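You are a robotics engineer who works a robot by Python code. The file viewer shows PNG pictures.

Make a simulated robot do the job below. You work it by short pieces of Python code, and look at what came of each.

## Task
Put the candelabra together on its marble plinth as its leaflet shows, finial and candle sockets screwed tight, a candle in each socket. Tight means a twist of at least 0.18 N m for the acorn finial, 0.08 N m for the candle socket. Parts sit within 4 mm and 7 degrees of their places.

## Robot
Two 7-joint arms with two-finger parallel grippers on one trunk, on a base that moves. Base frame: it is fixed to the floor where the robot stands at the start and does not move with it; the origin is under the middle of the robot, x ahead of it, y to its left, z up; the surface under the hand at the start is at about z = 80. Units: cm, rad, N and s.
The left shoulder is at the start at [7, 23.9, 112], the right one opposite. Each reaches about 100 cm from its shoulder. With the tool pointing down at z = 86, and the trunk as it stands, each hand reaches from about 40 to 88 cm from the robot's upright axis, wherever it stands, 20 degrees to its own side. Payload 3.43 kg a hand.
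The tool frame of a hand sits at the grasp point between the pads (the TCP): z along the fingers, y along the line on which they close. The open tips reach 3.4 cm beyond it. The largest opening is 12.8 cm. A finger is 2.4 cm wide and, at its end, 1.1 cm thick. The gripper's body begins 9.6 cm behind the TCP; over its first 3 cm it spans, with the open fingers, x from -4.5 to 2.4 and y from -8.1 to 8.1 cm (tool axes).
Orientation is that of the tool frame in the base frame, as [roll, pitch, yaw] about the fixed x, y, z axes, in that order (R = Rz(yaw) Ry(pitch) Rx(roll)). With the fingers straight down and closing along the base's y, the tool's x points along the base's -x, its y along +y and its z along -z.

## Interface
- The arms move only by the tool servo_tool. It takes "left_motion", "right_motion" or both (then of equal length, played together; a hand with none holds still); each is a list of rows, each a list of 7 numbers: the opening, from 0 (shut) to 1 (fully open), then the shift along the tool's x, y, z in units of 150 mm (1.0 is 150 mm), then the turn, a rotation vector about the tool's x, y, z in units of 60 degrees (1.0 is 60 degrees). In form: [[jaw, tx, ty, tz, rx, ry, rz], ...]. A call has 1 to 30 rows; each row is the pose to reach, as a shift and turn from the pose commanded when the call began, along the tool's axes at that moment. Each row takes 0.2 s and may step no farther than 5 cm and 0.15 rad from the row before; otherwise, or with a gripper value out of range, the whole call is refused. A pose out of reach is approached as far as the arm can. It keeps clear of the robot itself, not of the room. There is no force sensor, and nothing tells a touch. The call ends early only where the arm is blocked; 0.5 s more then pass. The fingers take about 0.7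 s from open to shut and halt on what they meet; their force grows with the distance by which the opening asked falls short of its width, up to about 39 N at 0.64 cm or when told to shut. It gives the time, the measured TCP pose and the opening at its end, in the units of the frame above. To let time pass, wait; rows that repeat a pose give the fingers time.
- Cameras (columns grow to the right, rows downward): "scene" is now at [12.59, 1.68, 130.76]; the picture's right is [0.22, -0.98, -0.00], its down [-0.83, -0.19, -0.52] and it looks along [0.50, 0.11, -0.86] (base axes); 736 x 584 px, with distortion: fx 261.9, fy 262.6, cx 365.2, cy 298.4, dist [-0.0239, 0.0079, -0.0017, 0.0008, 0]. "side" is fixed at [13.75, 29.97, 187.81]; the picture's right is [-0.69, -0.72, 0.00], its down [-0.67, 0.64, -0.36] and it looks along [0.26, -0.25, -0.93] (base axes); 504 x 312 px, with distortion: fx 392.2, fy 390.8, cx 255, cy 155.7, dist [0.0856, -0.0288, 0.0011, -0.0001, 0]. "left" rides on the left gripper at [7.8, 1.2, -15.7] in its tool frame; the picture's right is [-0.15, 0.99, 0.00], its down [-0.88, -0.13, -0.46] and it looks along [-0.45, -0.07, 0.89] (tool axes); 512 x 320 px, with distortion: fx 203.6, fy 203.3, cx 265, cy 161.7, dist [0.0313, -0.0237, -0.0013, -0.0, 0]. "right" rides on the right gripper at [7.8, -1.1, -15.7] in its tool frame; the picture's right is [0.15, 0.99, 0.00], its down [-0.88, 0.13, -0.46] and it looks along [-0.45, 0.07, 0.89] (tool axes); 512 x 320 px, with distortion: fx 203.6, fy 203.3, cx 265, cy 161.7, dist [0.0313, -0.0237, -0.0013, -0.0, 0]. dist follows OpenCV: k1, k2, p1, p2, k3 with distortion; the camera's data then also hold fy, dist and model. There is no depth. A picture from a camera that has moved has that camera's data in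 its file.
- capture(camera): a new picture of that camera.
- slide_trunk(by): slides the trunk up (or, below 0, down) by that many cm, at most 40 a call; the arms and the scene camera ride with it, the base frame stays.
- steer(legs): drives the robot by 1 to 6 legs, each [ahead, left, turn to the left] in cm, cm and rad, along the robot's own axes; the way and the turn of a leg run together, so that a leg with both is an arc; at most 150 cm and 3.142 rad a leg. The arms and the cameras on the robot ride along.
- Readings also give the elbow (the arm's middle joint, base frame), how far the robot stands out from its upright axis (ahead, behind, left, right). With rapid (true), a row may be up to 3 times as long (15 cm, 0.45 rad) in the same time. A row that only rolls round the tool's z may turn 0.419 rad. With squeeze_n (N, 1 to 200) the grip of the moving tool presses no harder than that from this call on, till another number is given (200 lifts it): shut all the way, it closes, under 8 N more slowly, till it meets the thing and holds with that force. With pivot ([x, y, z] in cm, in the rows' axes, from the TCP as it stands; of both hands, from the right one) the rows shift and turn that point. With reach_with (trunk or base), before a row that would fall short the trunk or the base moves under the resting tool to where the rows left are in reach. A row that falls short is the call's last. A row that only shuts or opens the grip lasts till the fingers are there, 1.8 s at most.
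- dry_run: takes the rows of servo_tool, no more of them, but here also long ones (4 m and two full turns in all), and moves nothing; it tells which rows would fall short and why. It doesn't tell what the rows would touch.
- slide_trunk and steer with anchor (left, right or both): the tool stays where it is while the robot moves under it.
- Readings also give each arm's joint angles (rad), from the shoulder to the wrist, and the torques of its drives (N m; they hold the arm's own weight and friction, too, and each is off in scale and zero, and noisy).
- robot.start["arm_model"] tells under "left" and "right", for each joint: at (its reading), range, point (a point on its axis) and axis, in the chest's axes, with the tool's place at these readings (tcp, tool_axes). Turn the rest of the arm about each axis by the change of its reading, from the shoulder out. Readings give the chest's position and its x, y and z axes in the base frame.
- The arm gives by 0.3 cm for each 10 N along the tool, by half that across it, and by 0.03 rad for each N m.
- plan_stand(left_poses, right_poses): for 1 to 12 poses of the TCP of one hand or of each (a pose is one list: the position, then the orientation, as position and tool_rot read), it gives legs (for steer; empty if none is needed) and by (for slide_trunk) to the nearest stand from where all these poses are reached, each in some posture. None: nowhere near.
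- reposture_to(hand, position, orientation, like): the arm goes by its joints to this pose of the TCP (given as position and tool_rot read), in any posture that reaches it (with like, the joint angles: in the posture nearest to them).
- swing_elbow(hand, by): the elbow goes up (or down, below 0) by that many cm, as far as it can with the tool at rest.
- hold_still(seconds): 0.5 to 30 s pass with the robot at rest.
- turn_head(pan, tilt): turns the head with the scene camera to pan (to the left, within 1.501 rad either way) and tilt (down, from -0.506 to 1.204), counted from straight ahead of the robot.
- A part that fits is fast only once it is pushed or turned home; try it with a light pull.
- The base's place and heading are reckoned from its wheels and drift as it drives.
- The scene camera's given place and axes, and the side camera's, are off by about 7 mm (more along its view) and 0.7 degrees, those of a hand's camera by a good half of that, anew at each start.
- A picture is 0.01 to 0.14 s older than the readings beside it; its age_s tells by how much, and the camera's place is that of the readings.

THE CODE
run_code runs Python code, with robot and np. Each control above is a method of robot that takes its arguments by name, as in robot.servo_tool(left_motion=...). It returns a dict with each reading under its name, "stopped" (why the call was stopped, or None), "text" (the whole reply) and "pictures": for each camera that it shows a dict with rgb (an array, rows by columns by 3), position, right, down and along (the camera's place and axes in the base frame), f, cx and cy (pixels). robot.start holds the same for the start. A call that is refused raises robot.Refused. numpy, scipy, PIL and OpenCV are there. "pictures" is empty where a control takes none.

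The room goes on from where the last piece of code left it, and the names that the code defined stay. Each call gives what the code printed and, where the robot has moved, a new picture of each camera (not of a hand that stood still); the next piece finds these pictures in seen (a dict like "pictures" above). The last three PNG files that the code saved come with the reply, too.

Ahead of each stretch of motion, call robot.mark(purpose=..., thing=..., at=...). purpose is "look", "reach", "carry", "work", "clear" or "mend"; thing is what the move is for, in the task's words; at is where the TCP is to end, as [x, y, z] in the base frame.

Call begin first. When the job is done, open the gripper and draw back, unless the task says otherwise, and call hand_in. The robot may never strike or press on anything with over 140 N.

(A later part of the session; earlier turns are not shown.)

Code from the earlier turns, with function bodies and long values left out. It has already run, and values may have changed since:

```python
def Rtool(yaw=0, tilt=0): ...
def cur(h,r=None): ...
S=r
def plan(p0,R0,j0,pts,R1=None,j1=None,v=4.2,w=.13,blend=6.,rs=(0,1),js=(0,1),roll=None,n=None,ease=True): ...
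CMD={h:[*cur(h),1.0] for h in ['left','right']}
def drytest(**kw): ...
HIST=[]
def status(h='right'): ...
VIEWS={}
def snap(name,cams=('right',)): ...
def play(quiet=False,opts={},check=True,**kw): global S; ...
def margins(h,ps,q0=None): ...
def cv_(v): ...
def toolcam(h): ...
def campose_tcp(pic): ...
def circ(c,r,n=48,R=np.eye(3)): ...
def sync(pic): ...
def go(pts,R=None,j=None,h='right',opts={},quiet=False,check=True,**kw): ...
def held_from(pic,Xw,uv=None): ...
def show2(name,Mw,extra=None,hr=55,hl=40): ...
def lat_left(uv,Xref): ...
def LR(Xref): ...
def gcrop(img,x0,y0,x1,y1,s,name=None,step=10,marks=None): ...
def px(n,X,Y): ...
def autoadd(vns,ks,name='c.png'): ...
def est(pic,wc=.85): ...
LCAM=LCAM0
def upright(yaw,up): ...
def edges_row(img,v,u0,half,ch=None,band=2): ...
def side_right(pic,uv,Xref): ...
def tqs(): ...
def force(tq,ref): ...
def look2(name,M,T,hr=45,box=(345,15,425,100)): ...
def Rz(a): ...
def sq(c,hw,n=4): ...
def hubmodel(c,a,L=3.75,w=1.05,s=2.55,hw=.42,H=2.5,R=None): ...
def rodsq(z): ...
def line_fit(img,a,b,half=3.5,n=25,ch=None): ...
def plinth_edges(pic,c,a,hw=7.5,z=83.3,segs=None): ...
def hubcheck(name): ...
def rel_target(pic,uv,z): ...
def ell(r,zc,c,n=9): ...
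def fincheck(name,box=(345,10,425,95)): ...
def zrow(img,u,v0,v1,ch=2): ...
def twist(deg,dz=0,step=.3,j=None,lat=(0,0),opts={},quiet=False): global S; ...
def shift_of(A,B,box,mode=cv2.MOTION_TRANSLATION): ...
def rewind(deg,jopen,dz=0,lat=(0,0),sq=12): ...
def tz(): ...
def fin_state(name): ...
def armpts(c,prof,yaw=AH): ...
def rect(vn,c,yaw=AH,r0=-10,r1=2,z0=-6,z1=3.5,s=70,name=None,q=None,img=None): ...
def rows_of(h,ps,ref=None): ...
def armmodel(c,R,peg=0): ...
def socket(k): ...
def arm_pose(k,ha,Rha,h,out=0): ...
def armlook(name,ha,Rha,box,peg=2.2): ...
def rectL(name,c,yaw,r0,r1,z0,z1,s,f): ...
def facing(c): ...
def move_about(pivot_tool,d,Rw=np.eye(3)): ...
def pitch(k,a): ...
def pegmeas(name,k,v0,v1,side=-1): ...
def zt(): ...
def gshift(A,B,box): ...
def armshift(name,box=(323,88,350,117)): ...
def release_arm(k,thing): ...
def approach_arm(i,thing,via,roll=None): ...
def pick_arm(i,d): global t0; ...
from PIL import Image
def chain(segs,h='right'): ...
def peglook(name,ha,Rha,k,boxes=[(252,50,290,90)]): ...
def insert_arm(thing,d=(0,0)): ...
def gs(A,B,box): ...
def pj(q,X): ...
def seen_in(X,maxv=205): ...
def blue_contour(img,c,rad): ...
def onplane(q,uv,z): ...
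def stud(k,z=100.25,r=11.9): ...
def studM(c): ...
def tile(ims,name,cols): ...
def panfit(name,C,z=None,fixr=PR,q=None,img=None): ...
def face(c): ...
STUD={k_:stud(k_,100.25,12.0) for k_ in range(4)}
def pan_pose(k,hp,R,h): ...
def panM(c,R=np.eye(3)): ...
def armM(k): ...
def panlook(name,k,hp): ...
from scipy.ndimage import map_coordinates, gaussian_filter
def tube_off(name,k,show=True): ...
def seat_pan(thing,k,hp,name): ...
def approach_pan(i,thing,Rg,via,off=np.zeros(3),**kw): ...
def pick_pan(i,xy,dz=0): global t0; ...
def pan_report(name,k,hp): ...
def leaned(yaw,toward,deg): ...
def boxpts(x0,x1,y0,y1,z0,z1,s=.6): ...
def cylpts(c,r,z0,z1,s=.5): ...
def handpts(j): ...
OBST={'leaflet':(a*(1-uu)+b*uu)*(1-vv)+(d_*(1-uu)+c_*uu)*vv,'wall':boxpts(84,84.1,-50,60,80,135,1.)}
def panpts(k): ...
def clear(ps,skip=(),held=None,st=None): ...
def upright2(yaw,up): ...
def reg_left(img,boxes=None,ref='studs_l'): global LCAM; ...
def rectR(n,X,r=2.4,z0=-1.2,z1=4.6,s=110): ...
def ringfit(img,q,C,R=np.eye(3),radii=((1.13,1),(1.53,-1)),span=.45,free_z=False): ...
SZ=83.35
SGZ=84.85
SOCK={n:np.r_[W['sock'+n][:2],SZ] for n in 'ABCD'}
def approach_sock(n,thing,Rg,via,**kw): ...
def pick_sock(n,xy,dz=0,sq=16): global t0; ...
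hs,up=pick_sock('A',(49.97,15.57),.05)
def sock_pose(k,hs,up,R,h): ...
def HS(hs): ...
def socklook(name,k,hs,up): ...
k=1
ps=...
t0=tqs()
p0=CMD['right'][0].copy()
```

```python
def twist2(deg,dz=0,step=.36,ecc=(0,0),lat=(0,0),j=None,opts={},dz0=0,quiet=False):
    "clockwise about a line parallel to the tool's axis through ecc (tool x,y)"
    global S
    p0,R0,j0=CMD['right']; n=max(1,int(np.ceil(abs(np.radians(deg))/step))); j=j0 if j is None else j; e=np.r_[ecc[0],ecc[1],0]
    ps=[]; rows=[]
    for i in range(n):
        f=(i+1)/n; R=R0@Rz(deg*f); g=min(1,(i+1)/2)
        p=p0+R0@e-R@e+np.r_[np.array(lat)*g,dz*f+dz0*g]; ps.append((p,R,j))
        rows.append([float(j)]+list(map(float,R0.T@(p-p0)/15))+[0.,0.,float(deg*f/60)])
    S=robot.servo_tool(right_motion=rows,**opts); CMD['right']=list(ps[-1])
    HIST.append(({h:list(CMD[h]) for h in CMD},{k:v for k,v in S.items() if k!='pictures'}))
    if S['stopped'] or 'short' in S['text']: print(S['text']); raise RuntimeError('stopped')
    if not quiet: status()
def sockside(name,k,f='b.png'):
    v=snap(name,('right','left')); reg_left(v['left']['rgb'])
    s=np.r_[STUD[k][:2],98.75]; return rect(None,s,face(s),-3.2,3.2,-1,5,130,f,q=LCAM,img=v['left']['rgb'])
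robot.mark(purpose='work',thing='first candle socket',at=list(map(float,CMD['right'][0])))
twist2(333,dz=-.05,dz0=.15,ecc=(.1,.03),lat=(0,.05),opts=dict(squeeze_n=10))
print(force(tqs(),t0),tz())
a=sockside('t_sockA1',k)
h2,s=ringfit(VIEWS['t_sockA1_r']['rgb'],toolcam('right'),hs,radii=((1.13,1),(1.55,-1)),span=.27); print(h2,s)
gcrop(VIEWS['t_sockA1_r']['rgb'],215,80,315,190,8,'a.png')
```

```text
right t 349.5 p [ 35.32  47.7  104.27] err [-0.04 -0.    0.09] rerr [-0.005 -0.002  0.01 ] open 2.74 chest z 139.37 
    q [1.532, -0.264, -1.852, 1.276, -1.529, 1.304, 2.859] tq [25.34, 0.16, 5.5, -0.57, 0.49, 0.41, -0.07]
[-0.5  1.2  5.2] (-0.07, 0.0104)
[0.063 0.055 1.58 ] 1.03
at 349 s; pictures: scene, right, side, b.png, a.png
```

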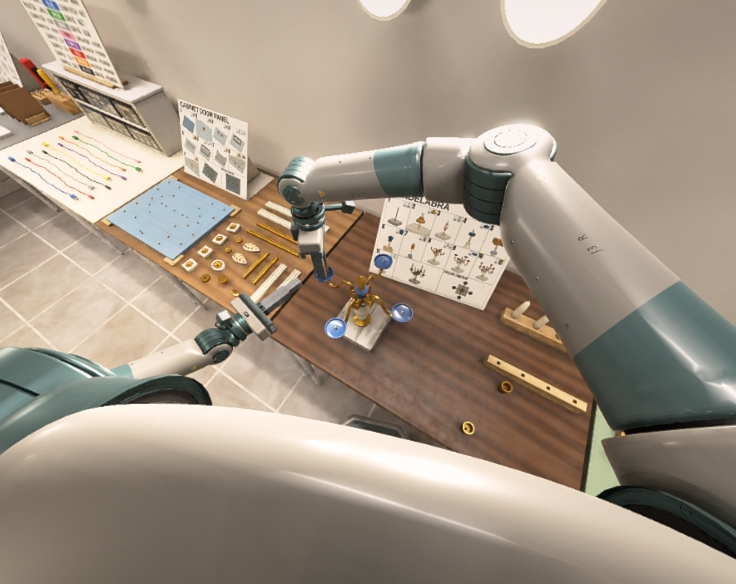

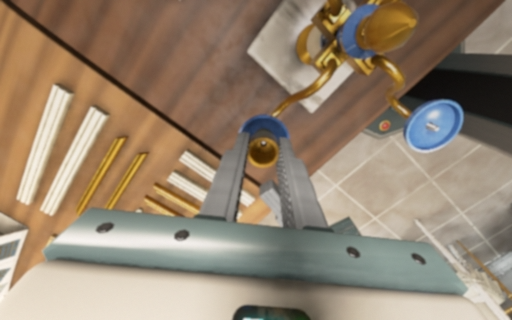

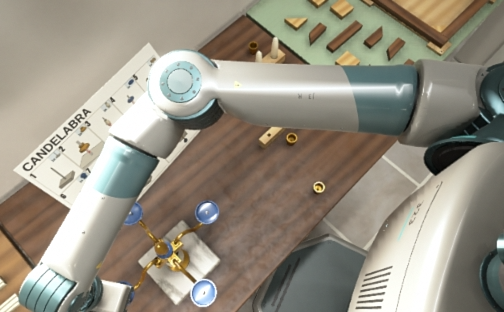

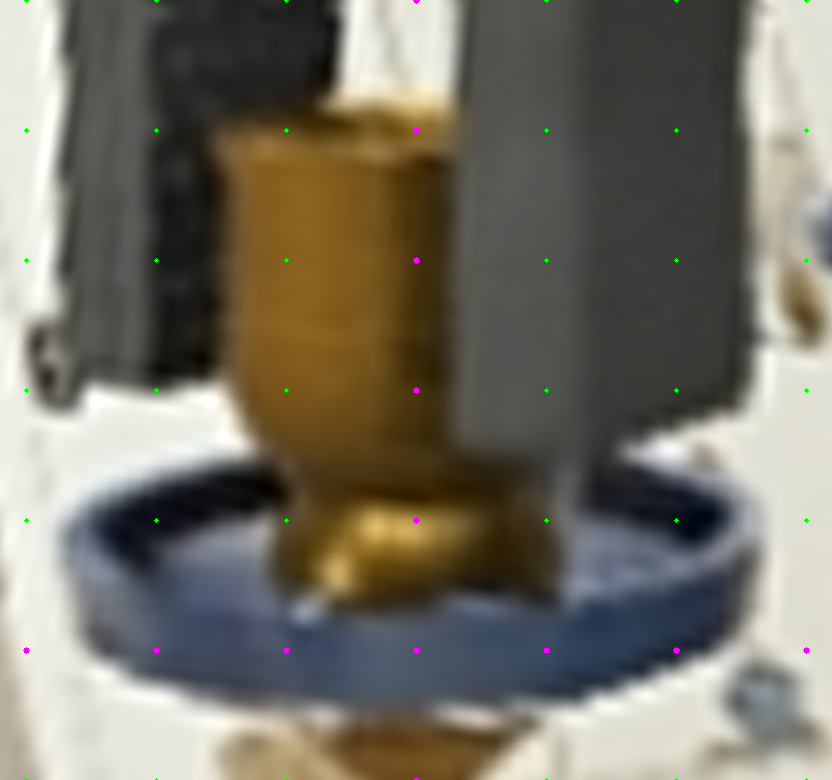

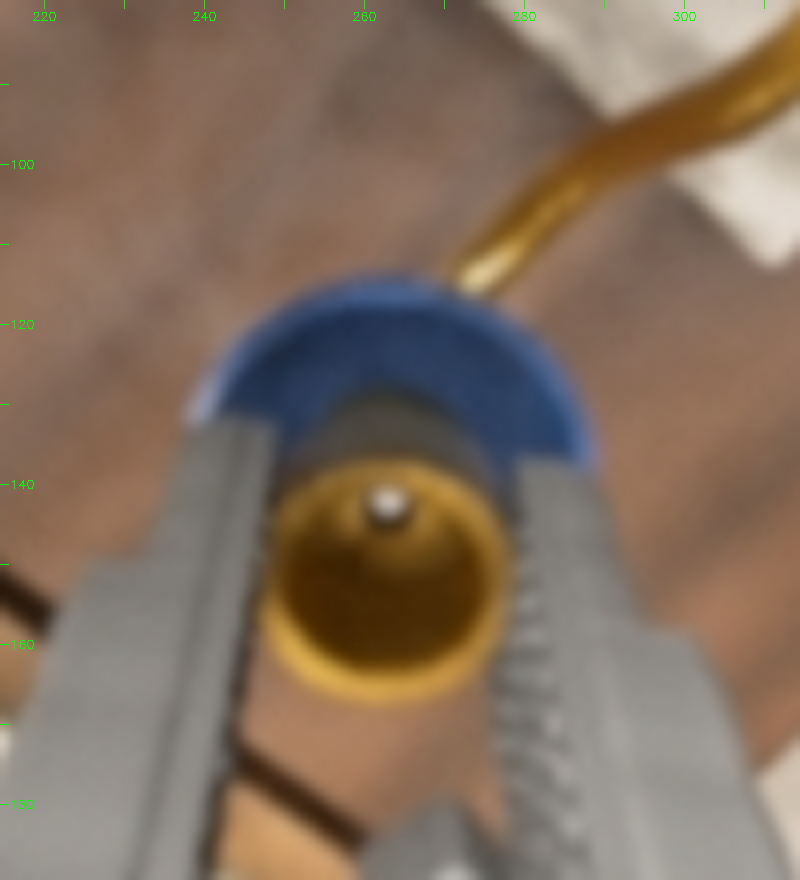

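```python
def stroke_rows(deg,j,dz,step,lat=(0,0),ecc=(0,0),first=True):
    p0,R0,j0=CMD['right']; n=max(1,int(np.ceil(abs(np.radians(deg))/step))); e=np.r_[ecc[0],ecc[1],0]
    rows=[[float(j),0,0,0,0,0,0]] if first else []
    for i in range(n):
        f=(i+1)/n; R=R0@Rz(deg*f); p=p0+R0@e-R@e+np.r_[np.array(lat)*min(1,(i+1)/4),dz*f]
        rows.append([float(j)]+list(map(float,R0.T@(p-p0)/15))+[0.,0.,float(deg*f/60)])
    return rows,[p,R,j]
def run_rows(rows,end,**opts):
    global S
    S=robot.servo_tool(right_motion=rows,**opts); CMD['right']=end
    HIST.append(({h:list(CMD[h]) for h in CMD},{k:v for k,v in S.items() if k!='pictures'}))
    if S['stopped'] or 'short' in S['text']: print(S['text']); raise RuntimeError('stopped')
def back(deg=333,dz=.1,lat=(0,0),op=4.0): run_rows(*stroke_rows(-deg,op/12.8,dz,.41,lat),squeeze_n=10)
def fwd(deg=333,dz=-.2,sq=10,step=.37,ecc=(0,0)): run_rows(*stroke_rows(deg,0,dz,step,ecc=ecc),squeeze_n=sq)
def info(tag=''):
    p,R=cur('right'); print(tag,'t',round(S['time'],1) if 'time' in S else '','p',p,'err',(p-CMD['right'][0]).round(2),'open',S['right_opening'],'q7',S['right_joint angles'][6],'F',force(tqs(),t0),'tz',tz())
def lipworld(name,k,zlip):
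    pic=VIEWS[name+'_r']; p,R=campose_tcp(pic)
    h2,s=ringfit(pic['rgb'],toolcam('right'),np.array([0,0,pic['tcp'][0][2]-zlip]),radii=((1.13,1),(1.55,-1)),span=.36); return h2,s,(R@h2)[:2]
back(333,dz=.1,lat=(.03,-.05)); info('back')
a=sockside('u_sockA1',k,None); print(lipworld('u_sockA1',k,102.8))
fwd(); info('fwd')
b=sockside('t_sockA2',k,None)
back(333,dz=.1); info('back')
c=sockside('u_sockA2',k,None); print(lipworld('u_sockA2',k,102.7))
tile([Image.fromarray(x) for x in (a,c)],'b.png',2)
def relh(n0,n1,k):
    "sinking of the socket's foot against the pan between two left pictures"
    s=np.r_[STUD[k][:2],98.75]; out=[]
    A,B=[rect(None,s,face(s),-3.2,3.2,-1,5,30,None,q=LCAM,img=VIEWS[n+'_l']['rgb']).copy() for n in (n0,n1)]
    f=lambda r0,r1,z0,z1:(int((r0+3.2)*30),int((5-z1)*30),int((r1+3.2)*30),int((5-z0)*30))
    for box in [f(-1.0,.2,.45,1.25),f(-2.9,-1.3,-.4,1.2),f(1.3,2.9,-.4,1.2),f(-1.7,-.6,3.4,4.4)]:
        d=gs(A,B,box); out.append(None if d is None else round(float(d[1]/30),3))
    return out
print(relh('u_sockA1','u_sockA2',k))
```

```text
back t 353.6 p [ 35.34  47.59 104.19] err [-0.05 -0.06 -0.09] open 3.97 q7 -2.948 F [-0.4  0.2  0.2] tz (-0.17, -0.0024)
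(array([0.016, 0.046, 1.39 ]), np.float64(1.66), array([-0.048, -0.026]))
fwd t 358.7 p [ 35.3   47.56 104.11] err [-0.09 -0.09  0.03] open 2.83 q7 2.869 F [-0.6 -0.9  3.8] tz (-0.05, 0.0034)
back t 362.8 p [ 35.37  47.55 104.21] err [-0.02 -0.1   0.03] open 4.02 q7 -2.943 F [-0.3 -0.1 -0.1] tz (-0.14, -0.0014)
(array([-0.101,  0.017,  1.51 ]), np.float64(1.68), array([-0.028,  0.096]))
[0.062, 0.002, 0.006, 0.023]
at 363 s; pictures: scene, right, side, b.png
```

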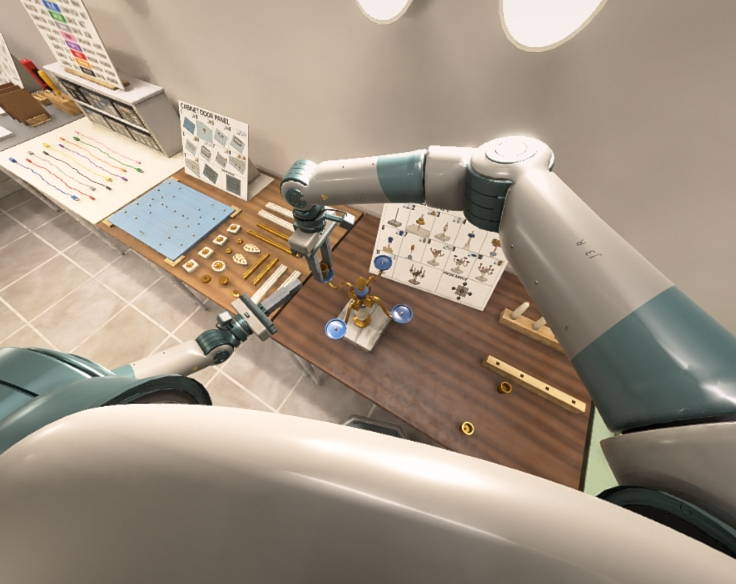

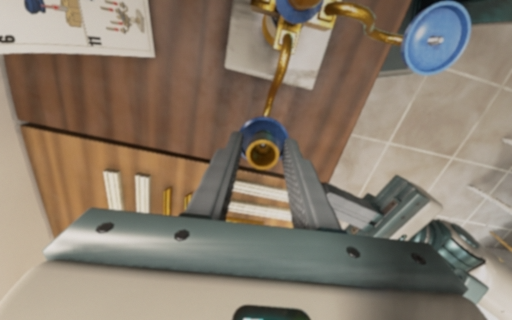

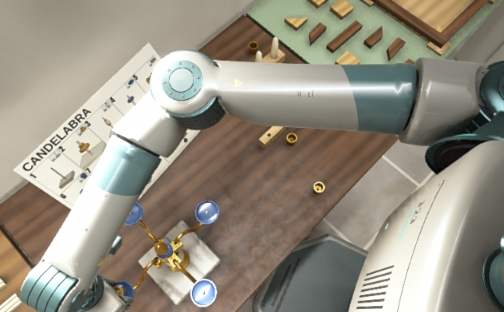

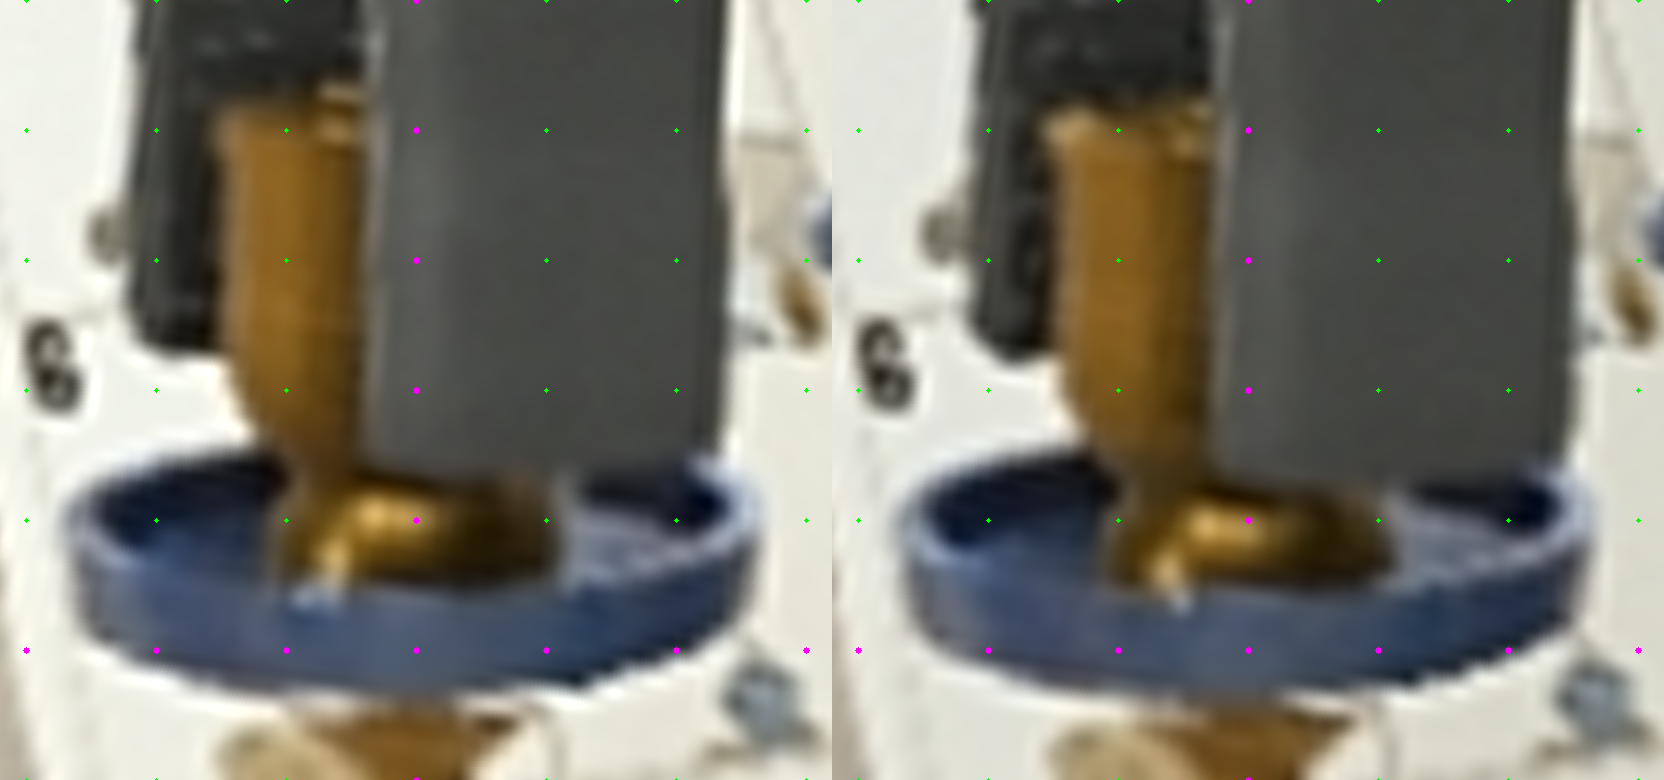

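```python
i=2
for it in range(2):
    i+=1
    fwd(); info('fwd%d'%i); tq=tz()[0]
    if tq>.03: break
    back(333,dz=.12); 
    c=sockside('u_sockA%d'%i,k,None); print(relh('u_sockA%d'%(i-1),'u_sockA%d'%i,k),lipworld('u_sockA%d'%i,k,102.75-.08*(i-1)))
d=sockside('x',k,None)
tile([Image.fromarray(x) for x in (a,d)],'b.png',2)
```

```text
fwd3 t 367.8 p [ 35.46  47.49 104.14] err [ 0.07 -0.16  0.16] open 2.85 q7 2.869 F [0.5 1.1 0.4] tz (-0.1, 0.0004)
[0.027, 0.007, 0.012, 0.12] (array([ 0.029, -0.098,  1.41 ]), np.float64(1.6), array([ 0.103, -0.017]))
fwd4 t 376.6 p [ 35.41  47.69 103.87] err [ 0.02  0.04 -0.03] open 2.77 q7 2.862 F [-0.4  2.8  0.7] tz (0.03, 0.0014)
[-0.005, -0.01, -0.009, -0.023] (array([-0.097, -0.025,  1.52 ]), np.float64(1.62), array([0.012, 0.092]))
at 381 s; pictures: scene, side, b.png
```

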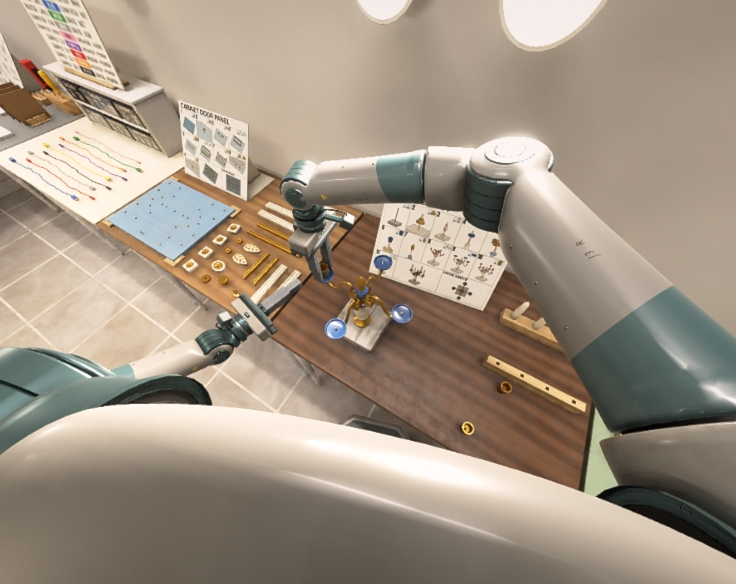

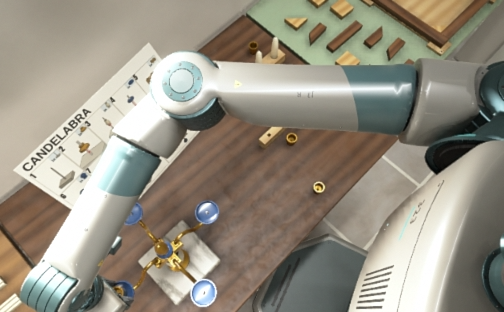

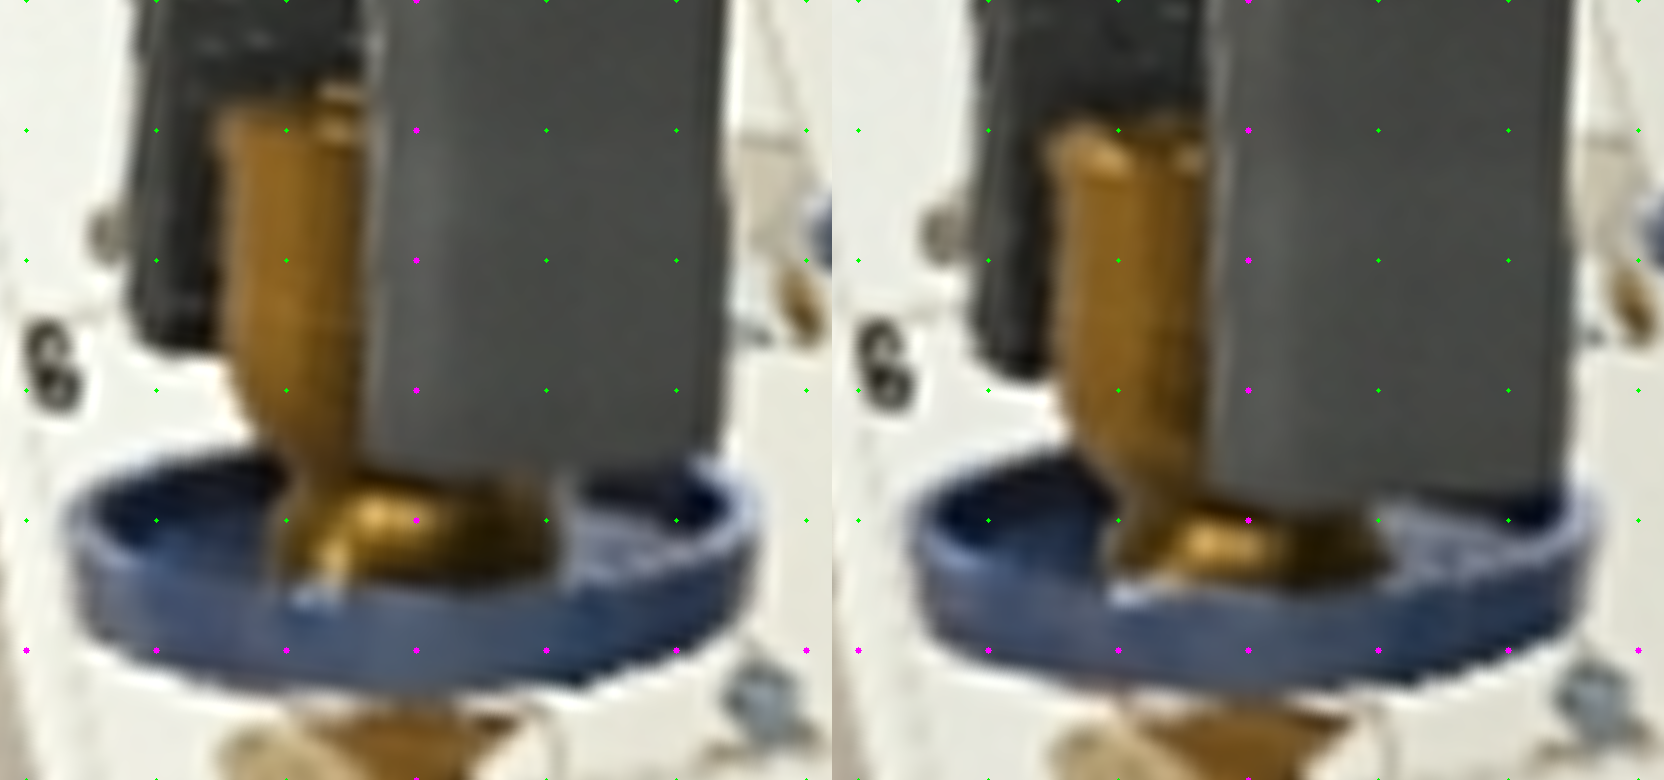

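```python
def sockh(n,k,show=False):
    "height of the glint on the socket's foot, of the lip, and of the pan's lower edge over the disc"
    img=VIEWS[n+'_l']['rgb']; reg_left(img); s=np.r_[STUD[k][:2],98.75]; sc=40
    e,rg=LR(s); rr,zz=np.meshgrid(np.arange(-3.2,3.2,1/sc),np.arange(5,-1,-1/sc))
    X=s+rr.reshape(-1,1)*rg+zz.reshape(-1,1)*[0,0,1]; uv=pj(LCAM,X)
    I=np.stack([map_coordinates(img[...,c].astype(float),[uv[:,1],uv[:,0]],order=3,mode='nearest').reshape(rr.shape) for c in range(3)],-1)
    Y=I[...,0]-I[...,2]; m=(abs(rr+.15)<.3)&(zz>.45)&(zz<1.5); w=np.clip(Y-Y[m].max()*.7,0,None)*m
    g=(w*zz).sum()/w.sum()
    col=Y[:,(rr[0]>-1.3)&(rr[0]<-.8)].mean(1); z=zz[:,0]; top=col[(z>2.8)&(z<3.3)].mean(); bg=col[z>4.6].mean()
    lip=3.3+np.clip((col-bg)/(top-bg),0,1)[(z>3.3)&(z<4.6)].sum()/sc
    Bc=(I[...,2]-I[...,0])[:,(abs(rr[0])>1.2)&(abs(rr[0])<1.8)].mean(1); hi=Bc[(z>.05)&(z<.3)].mean(); lo=Bc[z<-.8].mean()
    pan=.05-np.clip((Bc-lo)/(hi-lo),0,1)[(z<.05)&(z>-.8)].sum()/sc
    return round(g,3),round(lip,3),round(pan,3)
for n in ['h_sockAc','t_sockA1','u_sockA1','t_sockA2','u_sockA2','u_sockA3','u_sockA4','x']: print(n,sockh(n,k))
gcrop(VIEWS['u_sockA4_r']['rgb'],235,110,295,180,12,'a.png'); gcrop(VIEWS['u_sockA3_r']['rgb'],235,110,295,180,12,'b.png')
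Image.fromarray(np.hstack([np.array(Image.open('b.png')),np.array(Image.open('a.png'))])).save('a.png')
```

```text
h_sockAc (np.float64(0.971), np.float64(4.178), np.float64(-0.366))
t_sockA1 (np.float64(0.881), np.float64(4.043), np.float64(-0.38))
u_sockA1 (np.float64(0.983), np.float64(4.143), np.float64(-0.307))
t_sockA2 (np.float64(0.831), np.float64(4.088), np.float64(-0.355))
u_sockA2 (np.float64(0.896), np.float64(4.094), np.float64(-0.291))
u_sockA3 (np.float64(0.81), np.float64(3.947), np.float64(-0.308))
u_sockA4 (np.float64(0.804), np.float64(3.993), np.float64(-0.28))
x (np.float64(0.804), np.float64(3.993), np.float64(-0.286))
at 381 s; pictures: b.png, a.png
```

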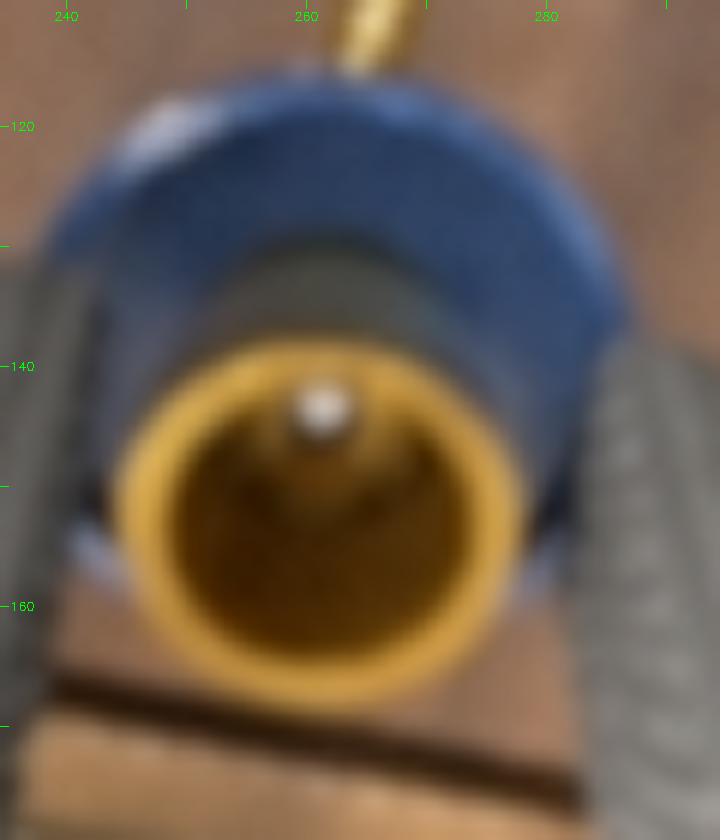

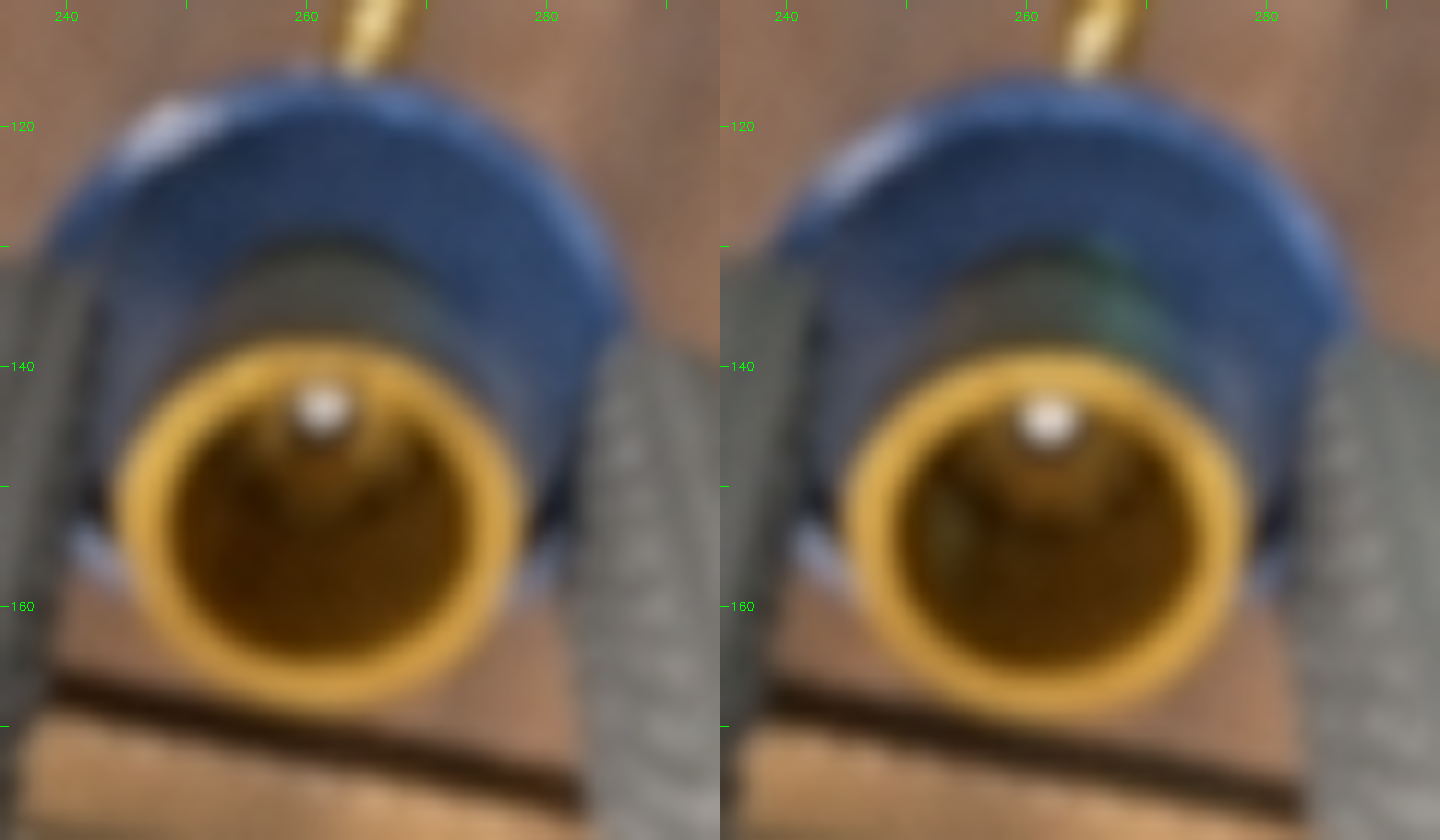

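```python
print(list(robot.capture(camera='right').keys()))
fwd(24,dz=-.05,sq=13,step=.14); info('tight1')
for it in range(2):
    twist2(14,step=.125,quiet=True); info('tight')
d=sockside('t_sockA5',k,'b.png'); print(sockh('t_sockA5',k))
```

```text
['stopped', 'text', 'taken', 'pictures']
tight1 t 383.1 p [ 35.41  47.57 103.96] err [ 0.02 -0.08 -0.01] open 2.83 q7 -2.531 F [2.3 0.  2. ] tz (0.1, 0.0055)
tight t 384.1 p [ 35.36  47.59 103.99] err [-0.03 -0.06  0.02] open 2.8 q7 -2.285 F [ 1.2 -2.3 -0.5] tz (0.03, 0.0059)
tight t 385.2 p [ 35.44  47.48 104.02] err [ 0.05 -0.17  0.05] open 2.8 q7 -2.035 F [ 2.3  1.  -0.4] tz (0.2, 0.0062)
(np.float64(0.851), np.float64(3.64), np.float64(-0.268))
at 385 s; pictures: scene, right, side, b.png
```

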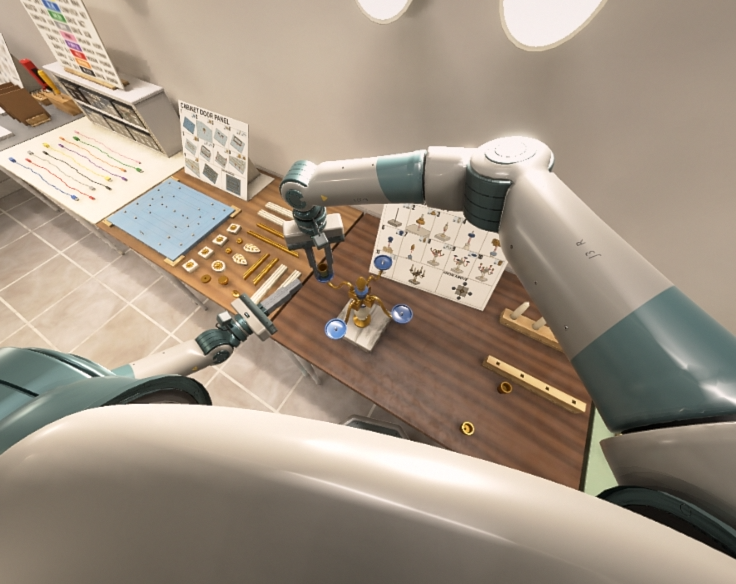

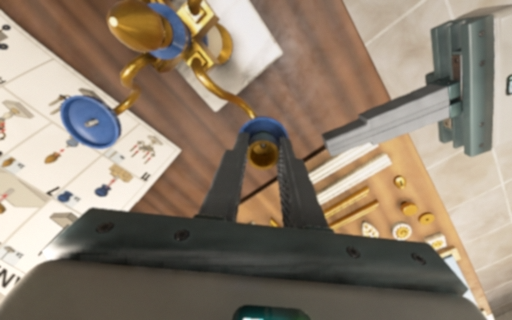

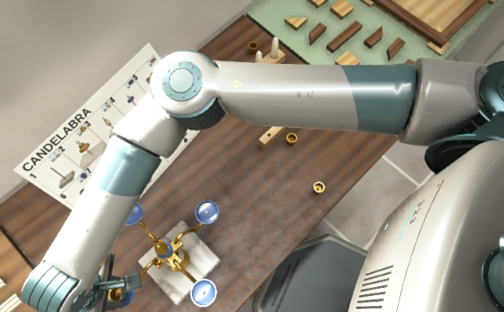

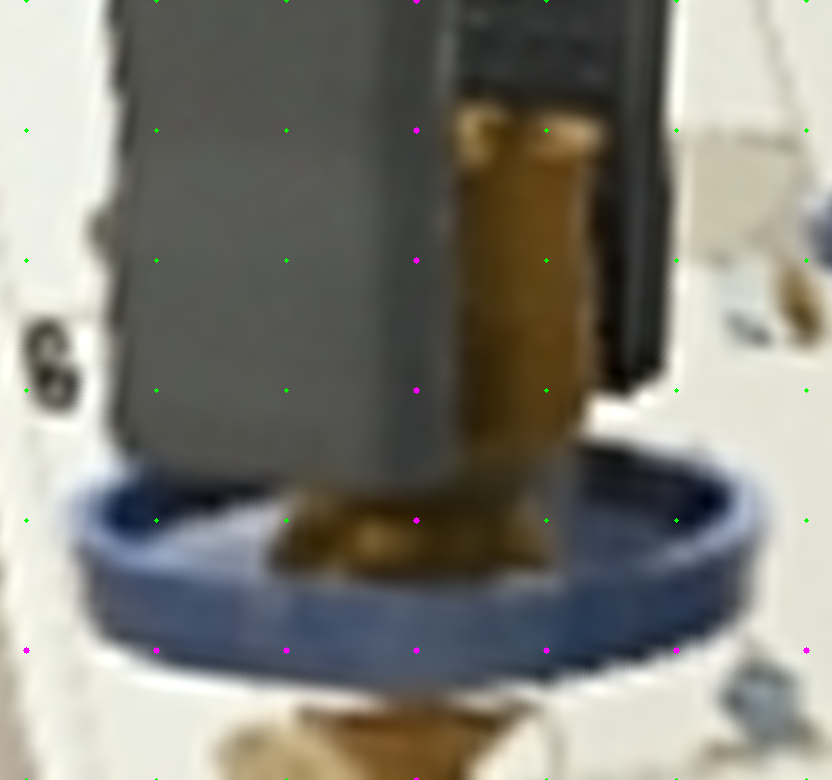

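```python
def release_sock(k,thing):
    p0,R0,_=CMD['right']
    robot.mark(purpose='clear',thing=thing,at=list(map(float,p0+[0,0,5])))
    play(check=False,quiet=True,right=[(p0,R0,4.3/12.8)]); OBST['sock%d'%k]=cylpts(STUD[k],1.55,99,102.7)
release_sock(1,'first candle socket')
SOCK['D']=np.array([71.3,-24.3,SZ]); SOCK['B']=np.array([40.08,-10.17,SZ]); SOCK['C']=np.array([24.55,-4.9,SZ])
p0=CMD['right'][0].copy()
def approach_sock(n,thing,Rg,via,**kw):
    pg=np.r_[SOCK[n][:2],SGZ]
    a=dict(blend=3.5,rs=(.15,.85),js=(.3,.7),w=.14); a.update(kw)
    ps=plan(*CMD['right'],via+[pg+[0,0,9],pg+[0,0,3.6]],Rg,4.8/12.8,**a); cl=clear(ps); print(len(ps),min(margins('right',ps)),cl)
    assert all(d>1.2 or i<=2 for nm,(d,i) in cl.items())
    robot.mark(purpose='reach',thing=thing,at=list(map(float,pg)))
    play(right=ps)
    nm='a_sock'+n; v=snap(nm,('right','left')); q=cv_(nm+'_r')
    X,s=ringfit(v['right']['rgb'],q,SOCK[n],radii=((1.13,1),(1.55,-1))); pc=campose_tcp(v['right'])[0]; print(X,s,'from tcp',X-pc,'cam-cmd',pc-CMD['right'][0])
    gcrop(v['right']['rgb'],225,105,305,185,11,'a.png',marks=pj(q,np.vstack([circ(X,1.13,24),circ(X,1.55,24)])))
    gcrop(v['left']['rgb'],255,20,512,165,6,'b.png')
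    return X,pc
X,pc=approach_sock('D','second candle socket',Rtool(-3,0),[p0+[0,0,5.5],[44,43,109.5],[52,15,107],[66,-19,101.5]],rs=(.08,.6))
```

```text
25 51.1 {'cand3': (3.4, 21), 'cand4': (3.1, 21), 'arm1': (3.1, 0), 'stud1': (1.7, 0), 'lefthand': (3.4, 0), 'pan1': (0.9, 0), 'sock1': (0.4, 0)}
right t 391.4 p [ 71.45 -24.68  88.59] err [ 0.15 -0.38  0.14] rerr [ 0.003 -0.    -0.   ] open 4.8 chest z 139.57 
    q [1.29, 0.965, -1.929, 1.087, -1.428, 0.97, -2.628] tq [23.49, 6.42, 5.19, -2.15, 0.31, 0.06, -0.07]
[ 71.295 -24.307  83.35 ] 1.58 from tcp [-0.023  0.218 -5.191] cam-cmd [ 0.018 -0.225  0.091]
at 391 s; pictures: scene, right, left, side, a.png, b.png
```

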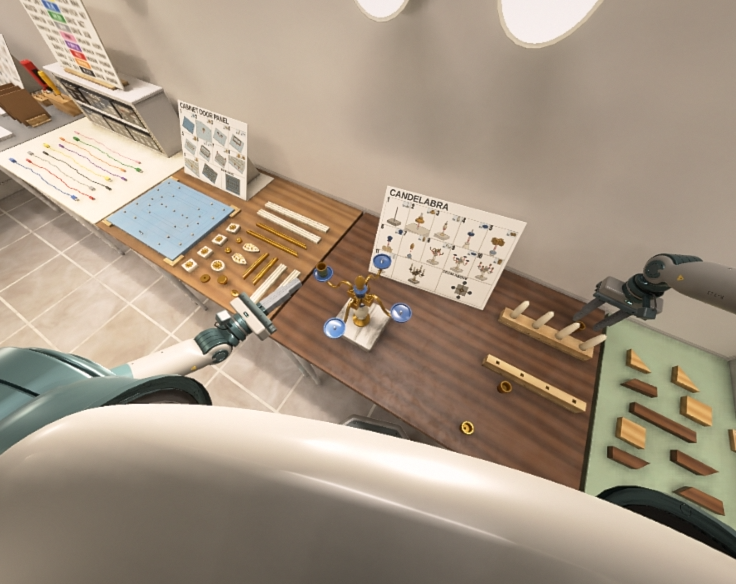

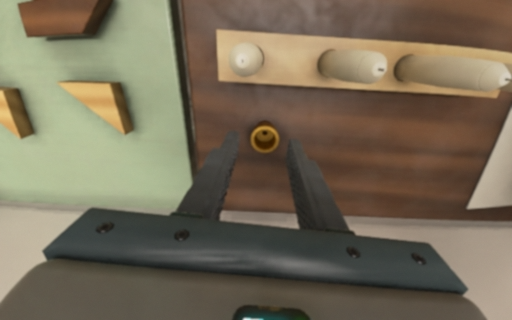

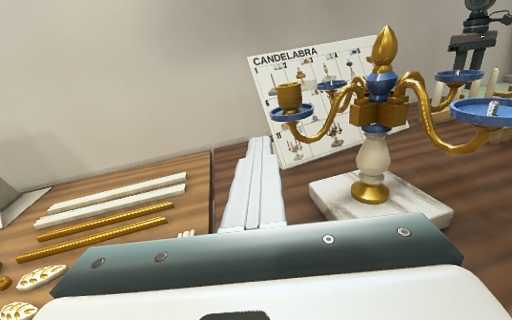

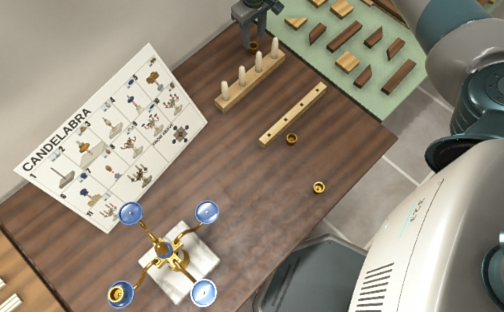

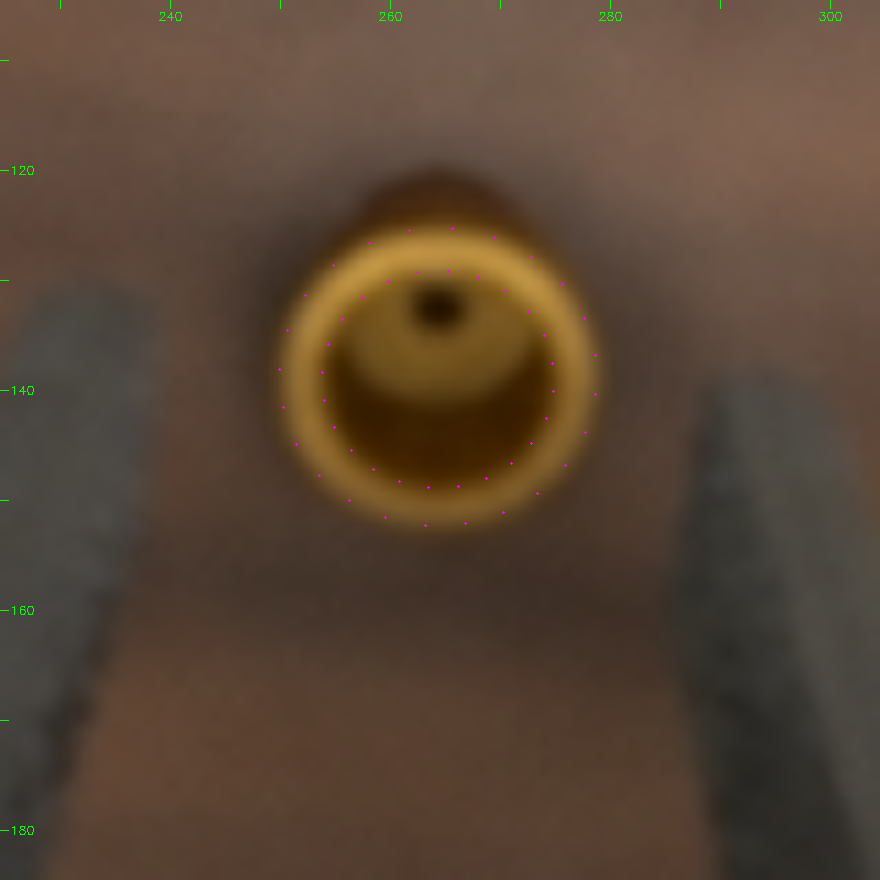

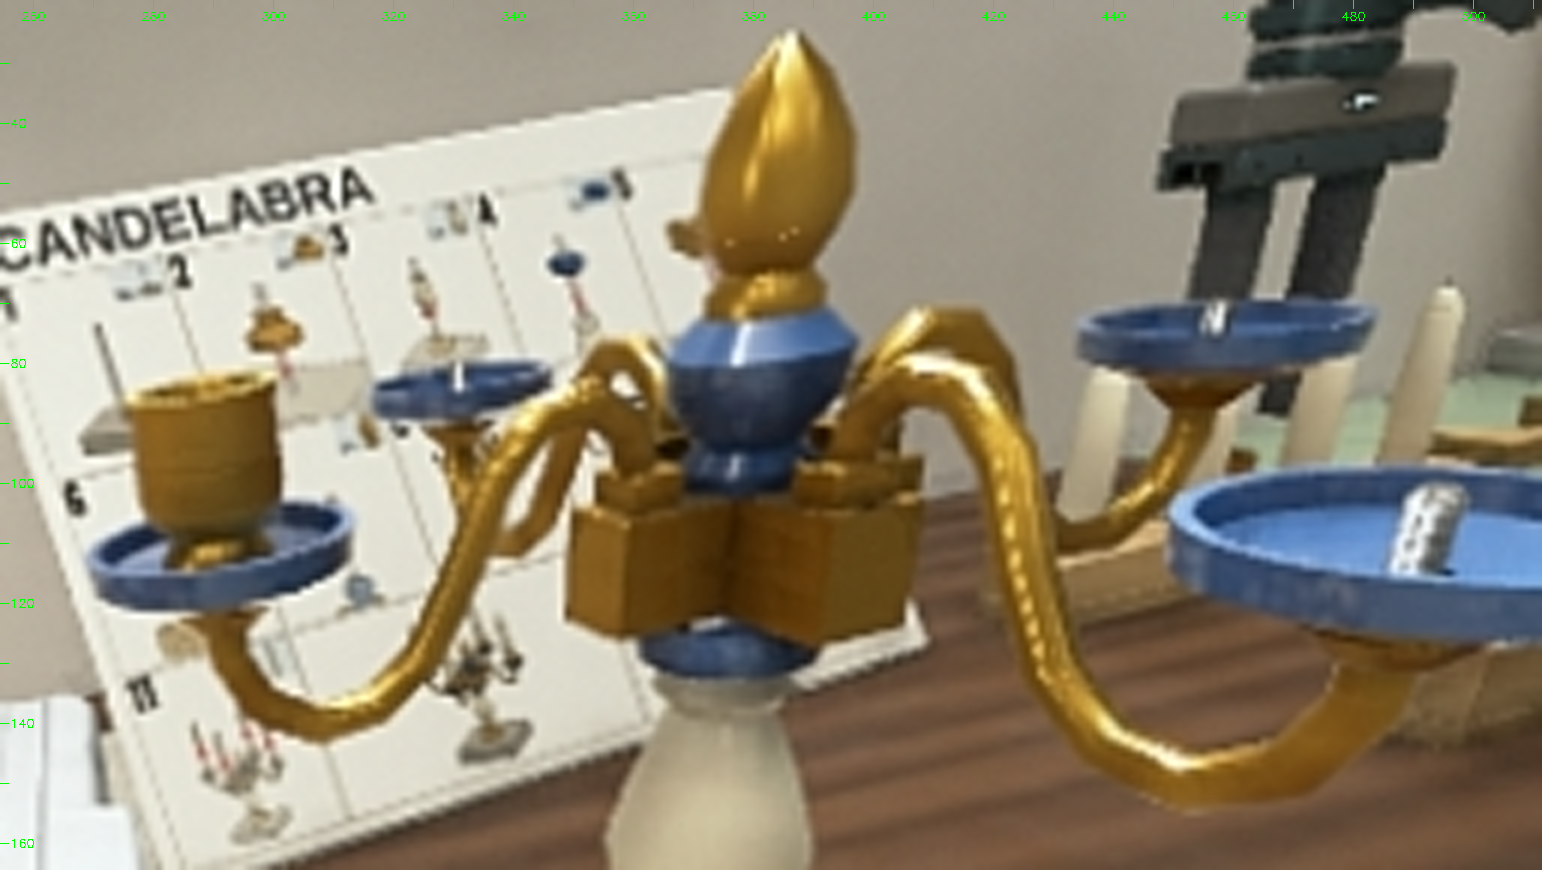

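```python
def carry_sock(k,hs,up,thing,via,heads,rs):
    p0=CMD['right'][0].copy()
    for hd in heads:
        Rg=upright2(hd,up); ph=sock_pose(k,hs,up,Rg,.35)
        e=(via[-1]-ph)*[1,1,0]; e=e/np.linalg.norm(e)
        ps=chain([(via+[ph+e*.6+[0,0,2.2]],Rg,None,dict(blend=4,rs=rs,w=.14)),([ph+[0,0,.8],ph],None,None,dict(v=.8,blend=.5,ease=False))])
        t=drytest(right=ps+[(ph-[0,0,2],Rg@Rz(-3),0)])
        if t.startswith('every'): break
    cl=clear(ps,held=HS(hs)); print(hd,len(ps),min(margins('right',ps)),cl,t[:100])
    assert all(d>1.5 for n,(d,i) in cl.items() if n not in('stud%d'%k,'pan%d'%k))
    robot.mark(purpose='carry',thing=thing,at=list(map(float,sock_pose(k,hs,up,Rg,-.7))))
    play(right=ps)
hs,up=pick_sock('D',(71.25,-24.15),0)
assert 2.6<S['right_opening']<3.2
k=0; p0=CMD['right'][0].copy()
carry_sock(k,hs,up,'second candle socket',[p0+[0,0,15],np.array([59,-8,104]),np.array([50,20,108])],[88,85,82,79,76],(.22,1))
t0=tqs(); v=socklook('h_sockD',k,hs,up)
```

```text
right t 395.4 p [ 71.4  -24.06  84.94] err [0.15 0.09 0.09] rerr [-0.001  0.001 -0.001] open 2.73 chest z 139.57 
    q [1.215, 0.909, -1.913, 1.002, -1.41, 0.929, -2.658] tq [24.05, 6.34, 5.04, -2.8, 0.34, 0.25, -0.06]
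[ 0.3  0.4 -0.2]
lip in hand [-0.206  0.034  1.583] 1.4 [ 0.001 -0.    -1.   ]
88 24 50.0 {'cand3': (3.9, 5), 'arm0': (2.2, 23), 'stud0': (0.5, 23), 'pan0': (0.7, 23)} every row is in reach
right t 401.5 p [ 48.    35.59 105.6 ] err [ 0.07 -0.03  0.02] rerr [0.003 0.001 0.003] open 2.73 chest z 139.78 
    q [1.553, 0.086, -1.834, 1.456, -1.559, 1.304, -2.957] tq [30.58, 0.48, 8.01, -0.98, 0.41, 0.18, -0.1]
[ 0.55 -0.27]
lip in hand [-0.188  0.023  1.583] 1.44 foot - stud (cam) [ 0.154 -0.197  0.462] (tcp) [ 0.074 -0.037  0.368] rg [-0.46 -0.89  0.  ]
pan centre - stud [-0.036 -0.062] 0.018 20 foot - pan [ 0.19  -0.135]
tube [-0.01 -0.02 -0.08 -0.07 -0.05 -0.04 -0.03 -0.03 -0.03 -0.03 -0.01  0.02  0.02  0.01] tangential off -0.197 tg [-0.03  1.    0.  ]
at 401 s; pictures: scene, right, left, side, a.png, b.png
```

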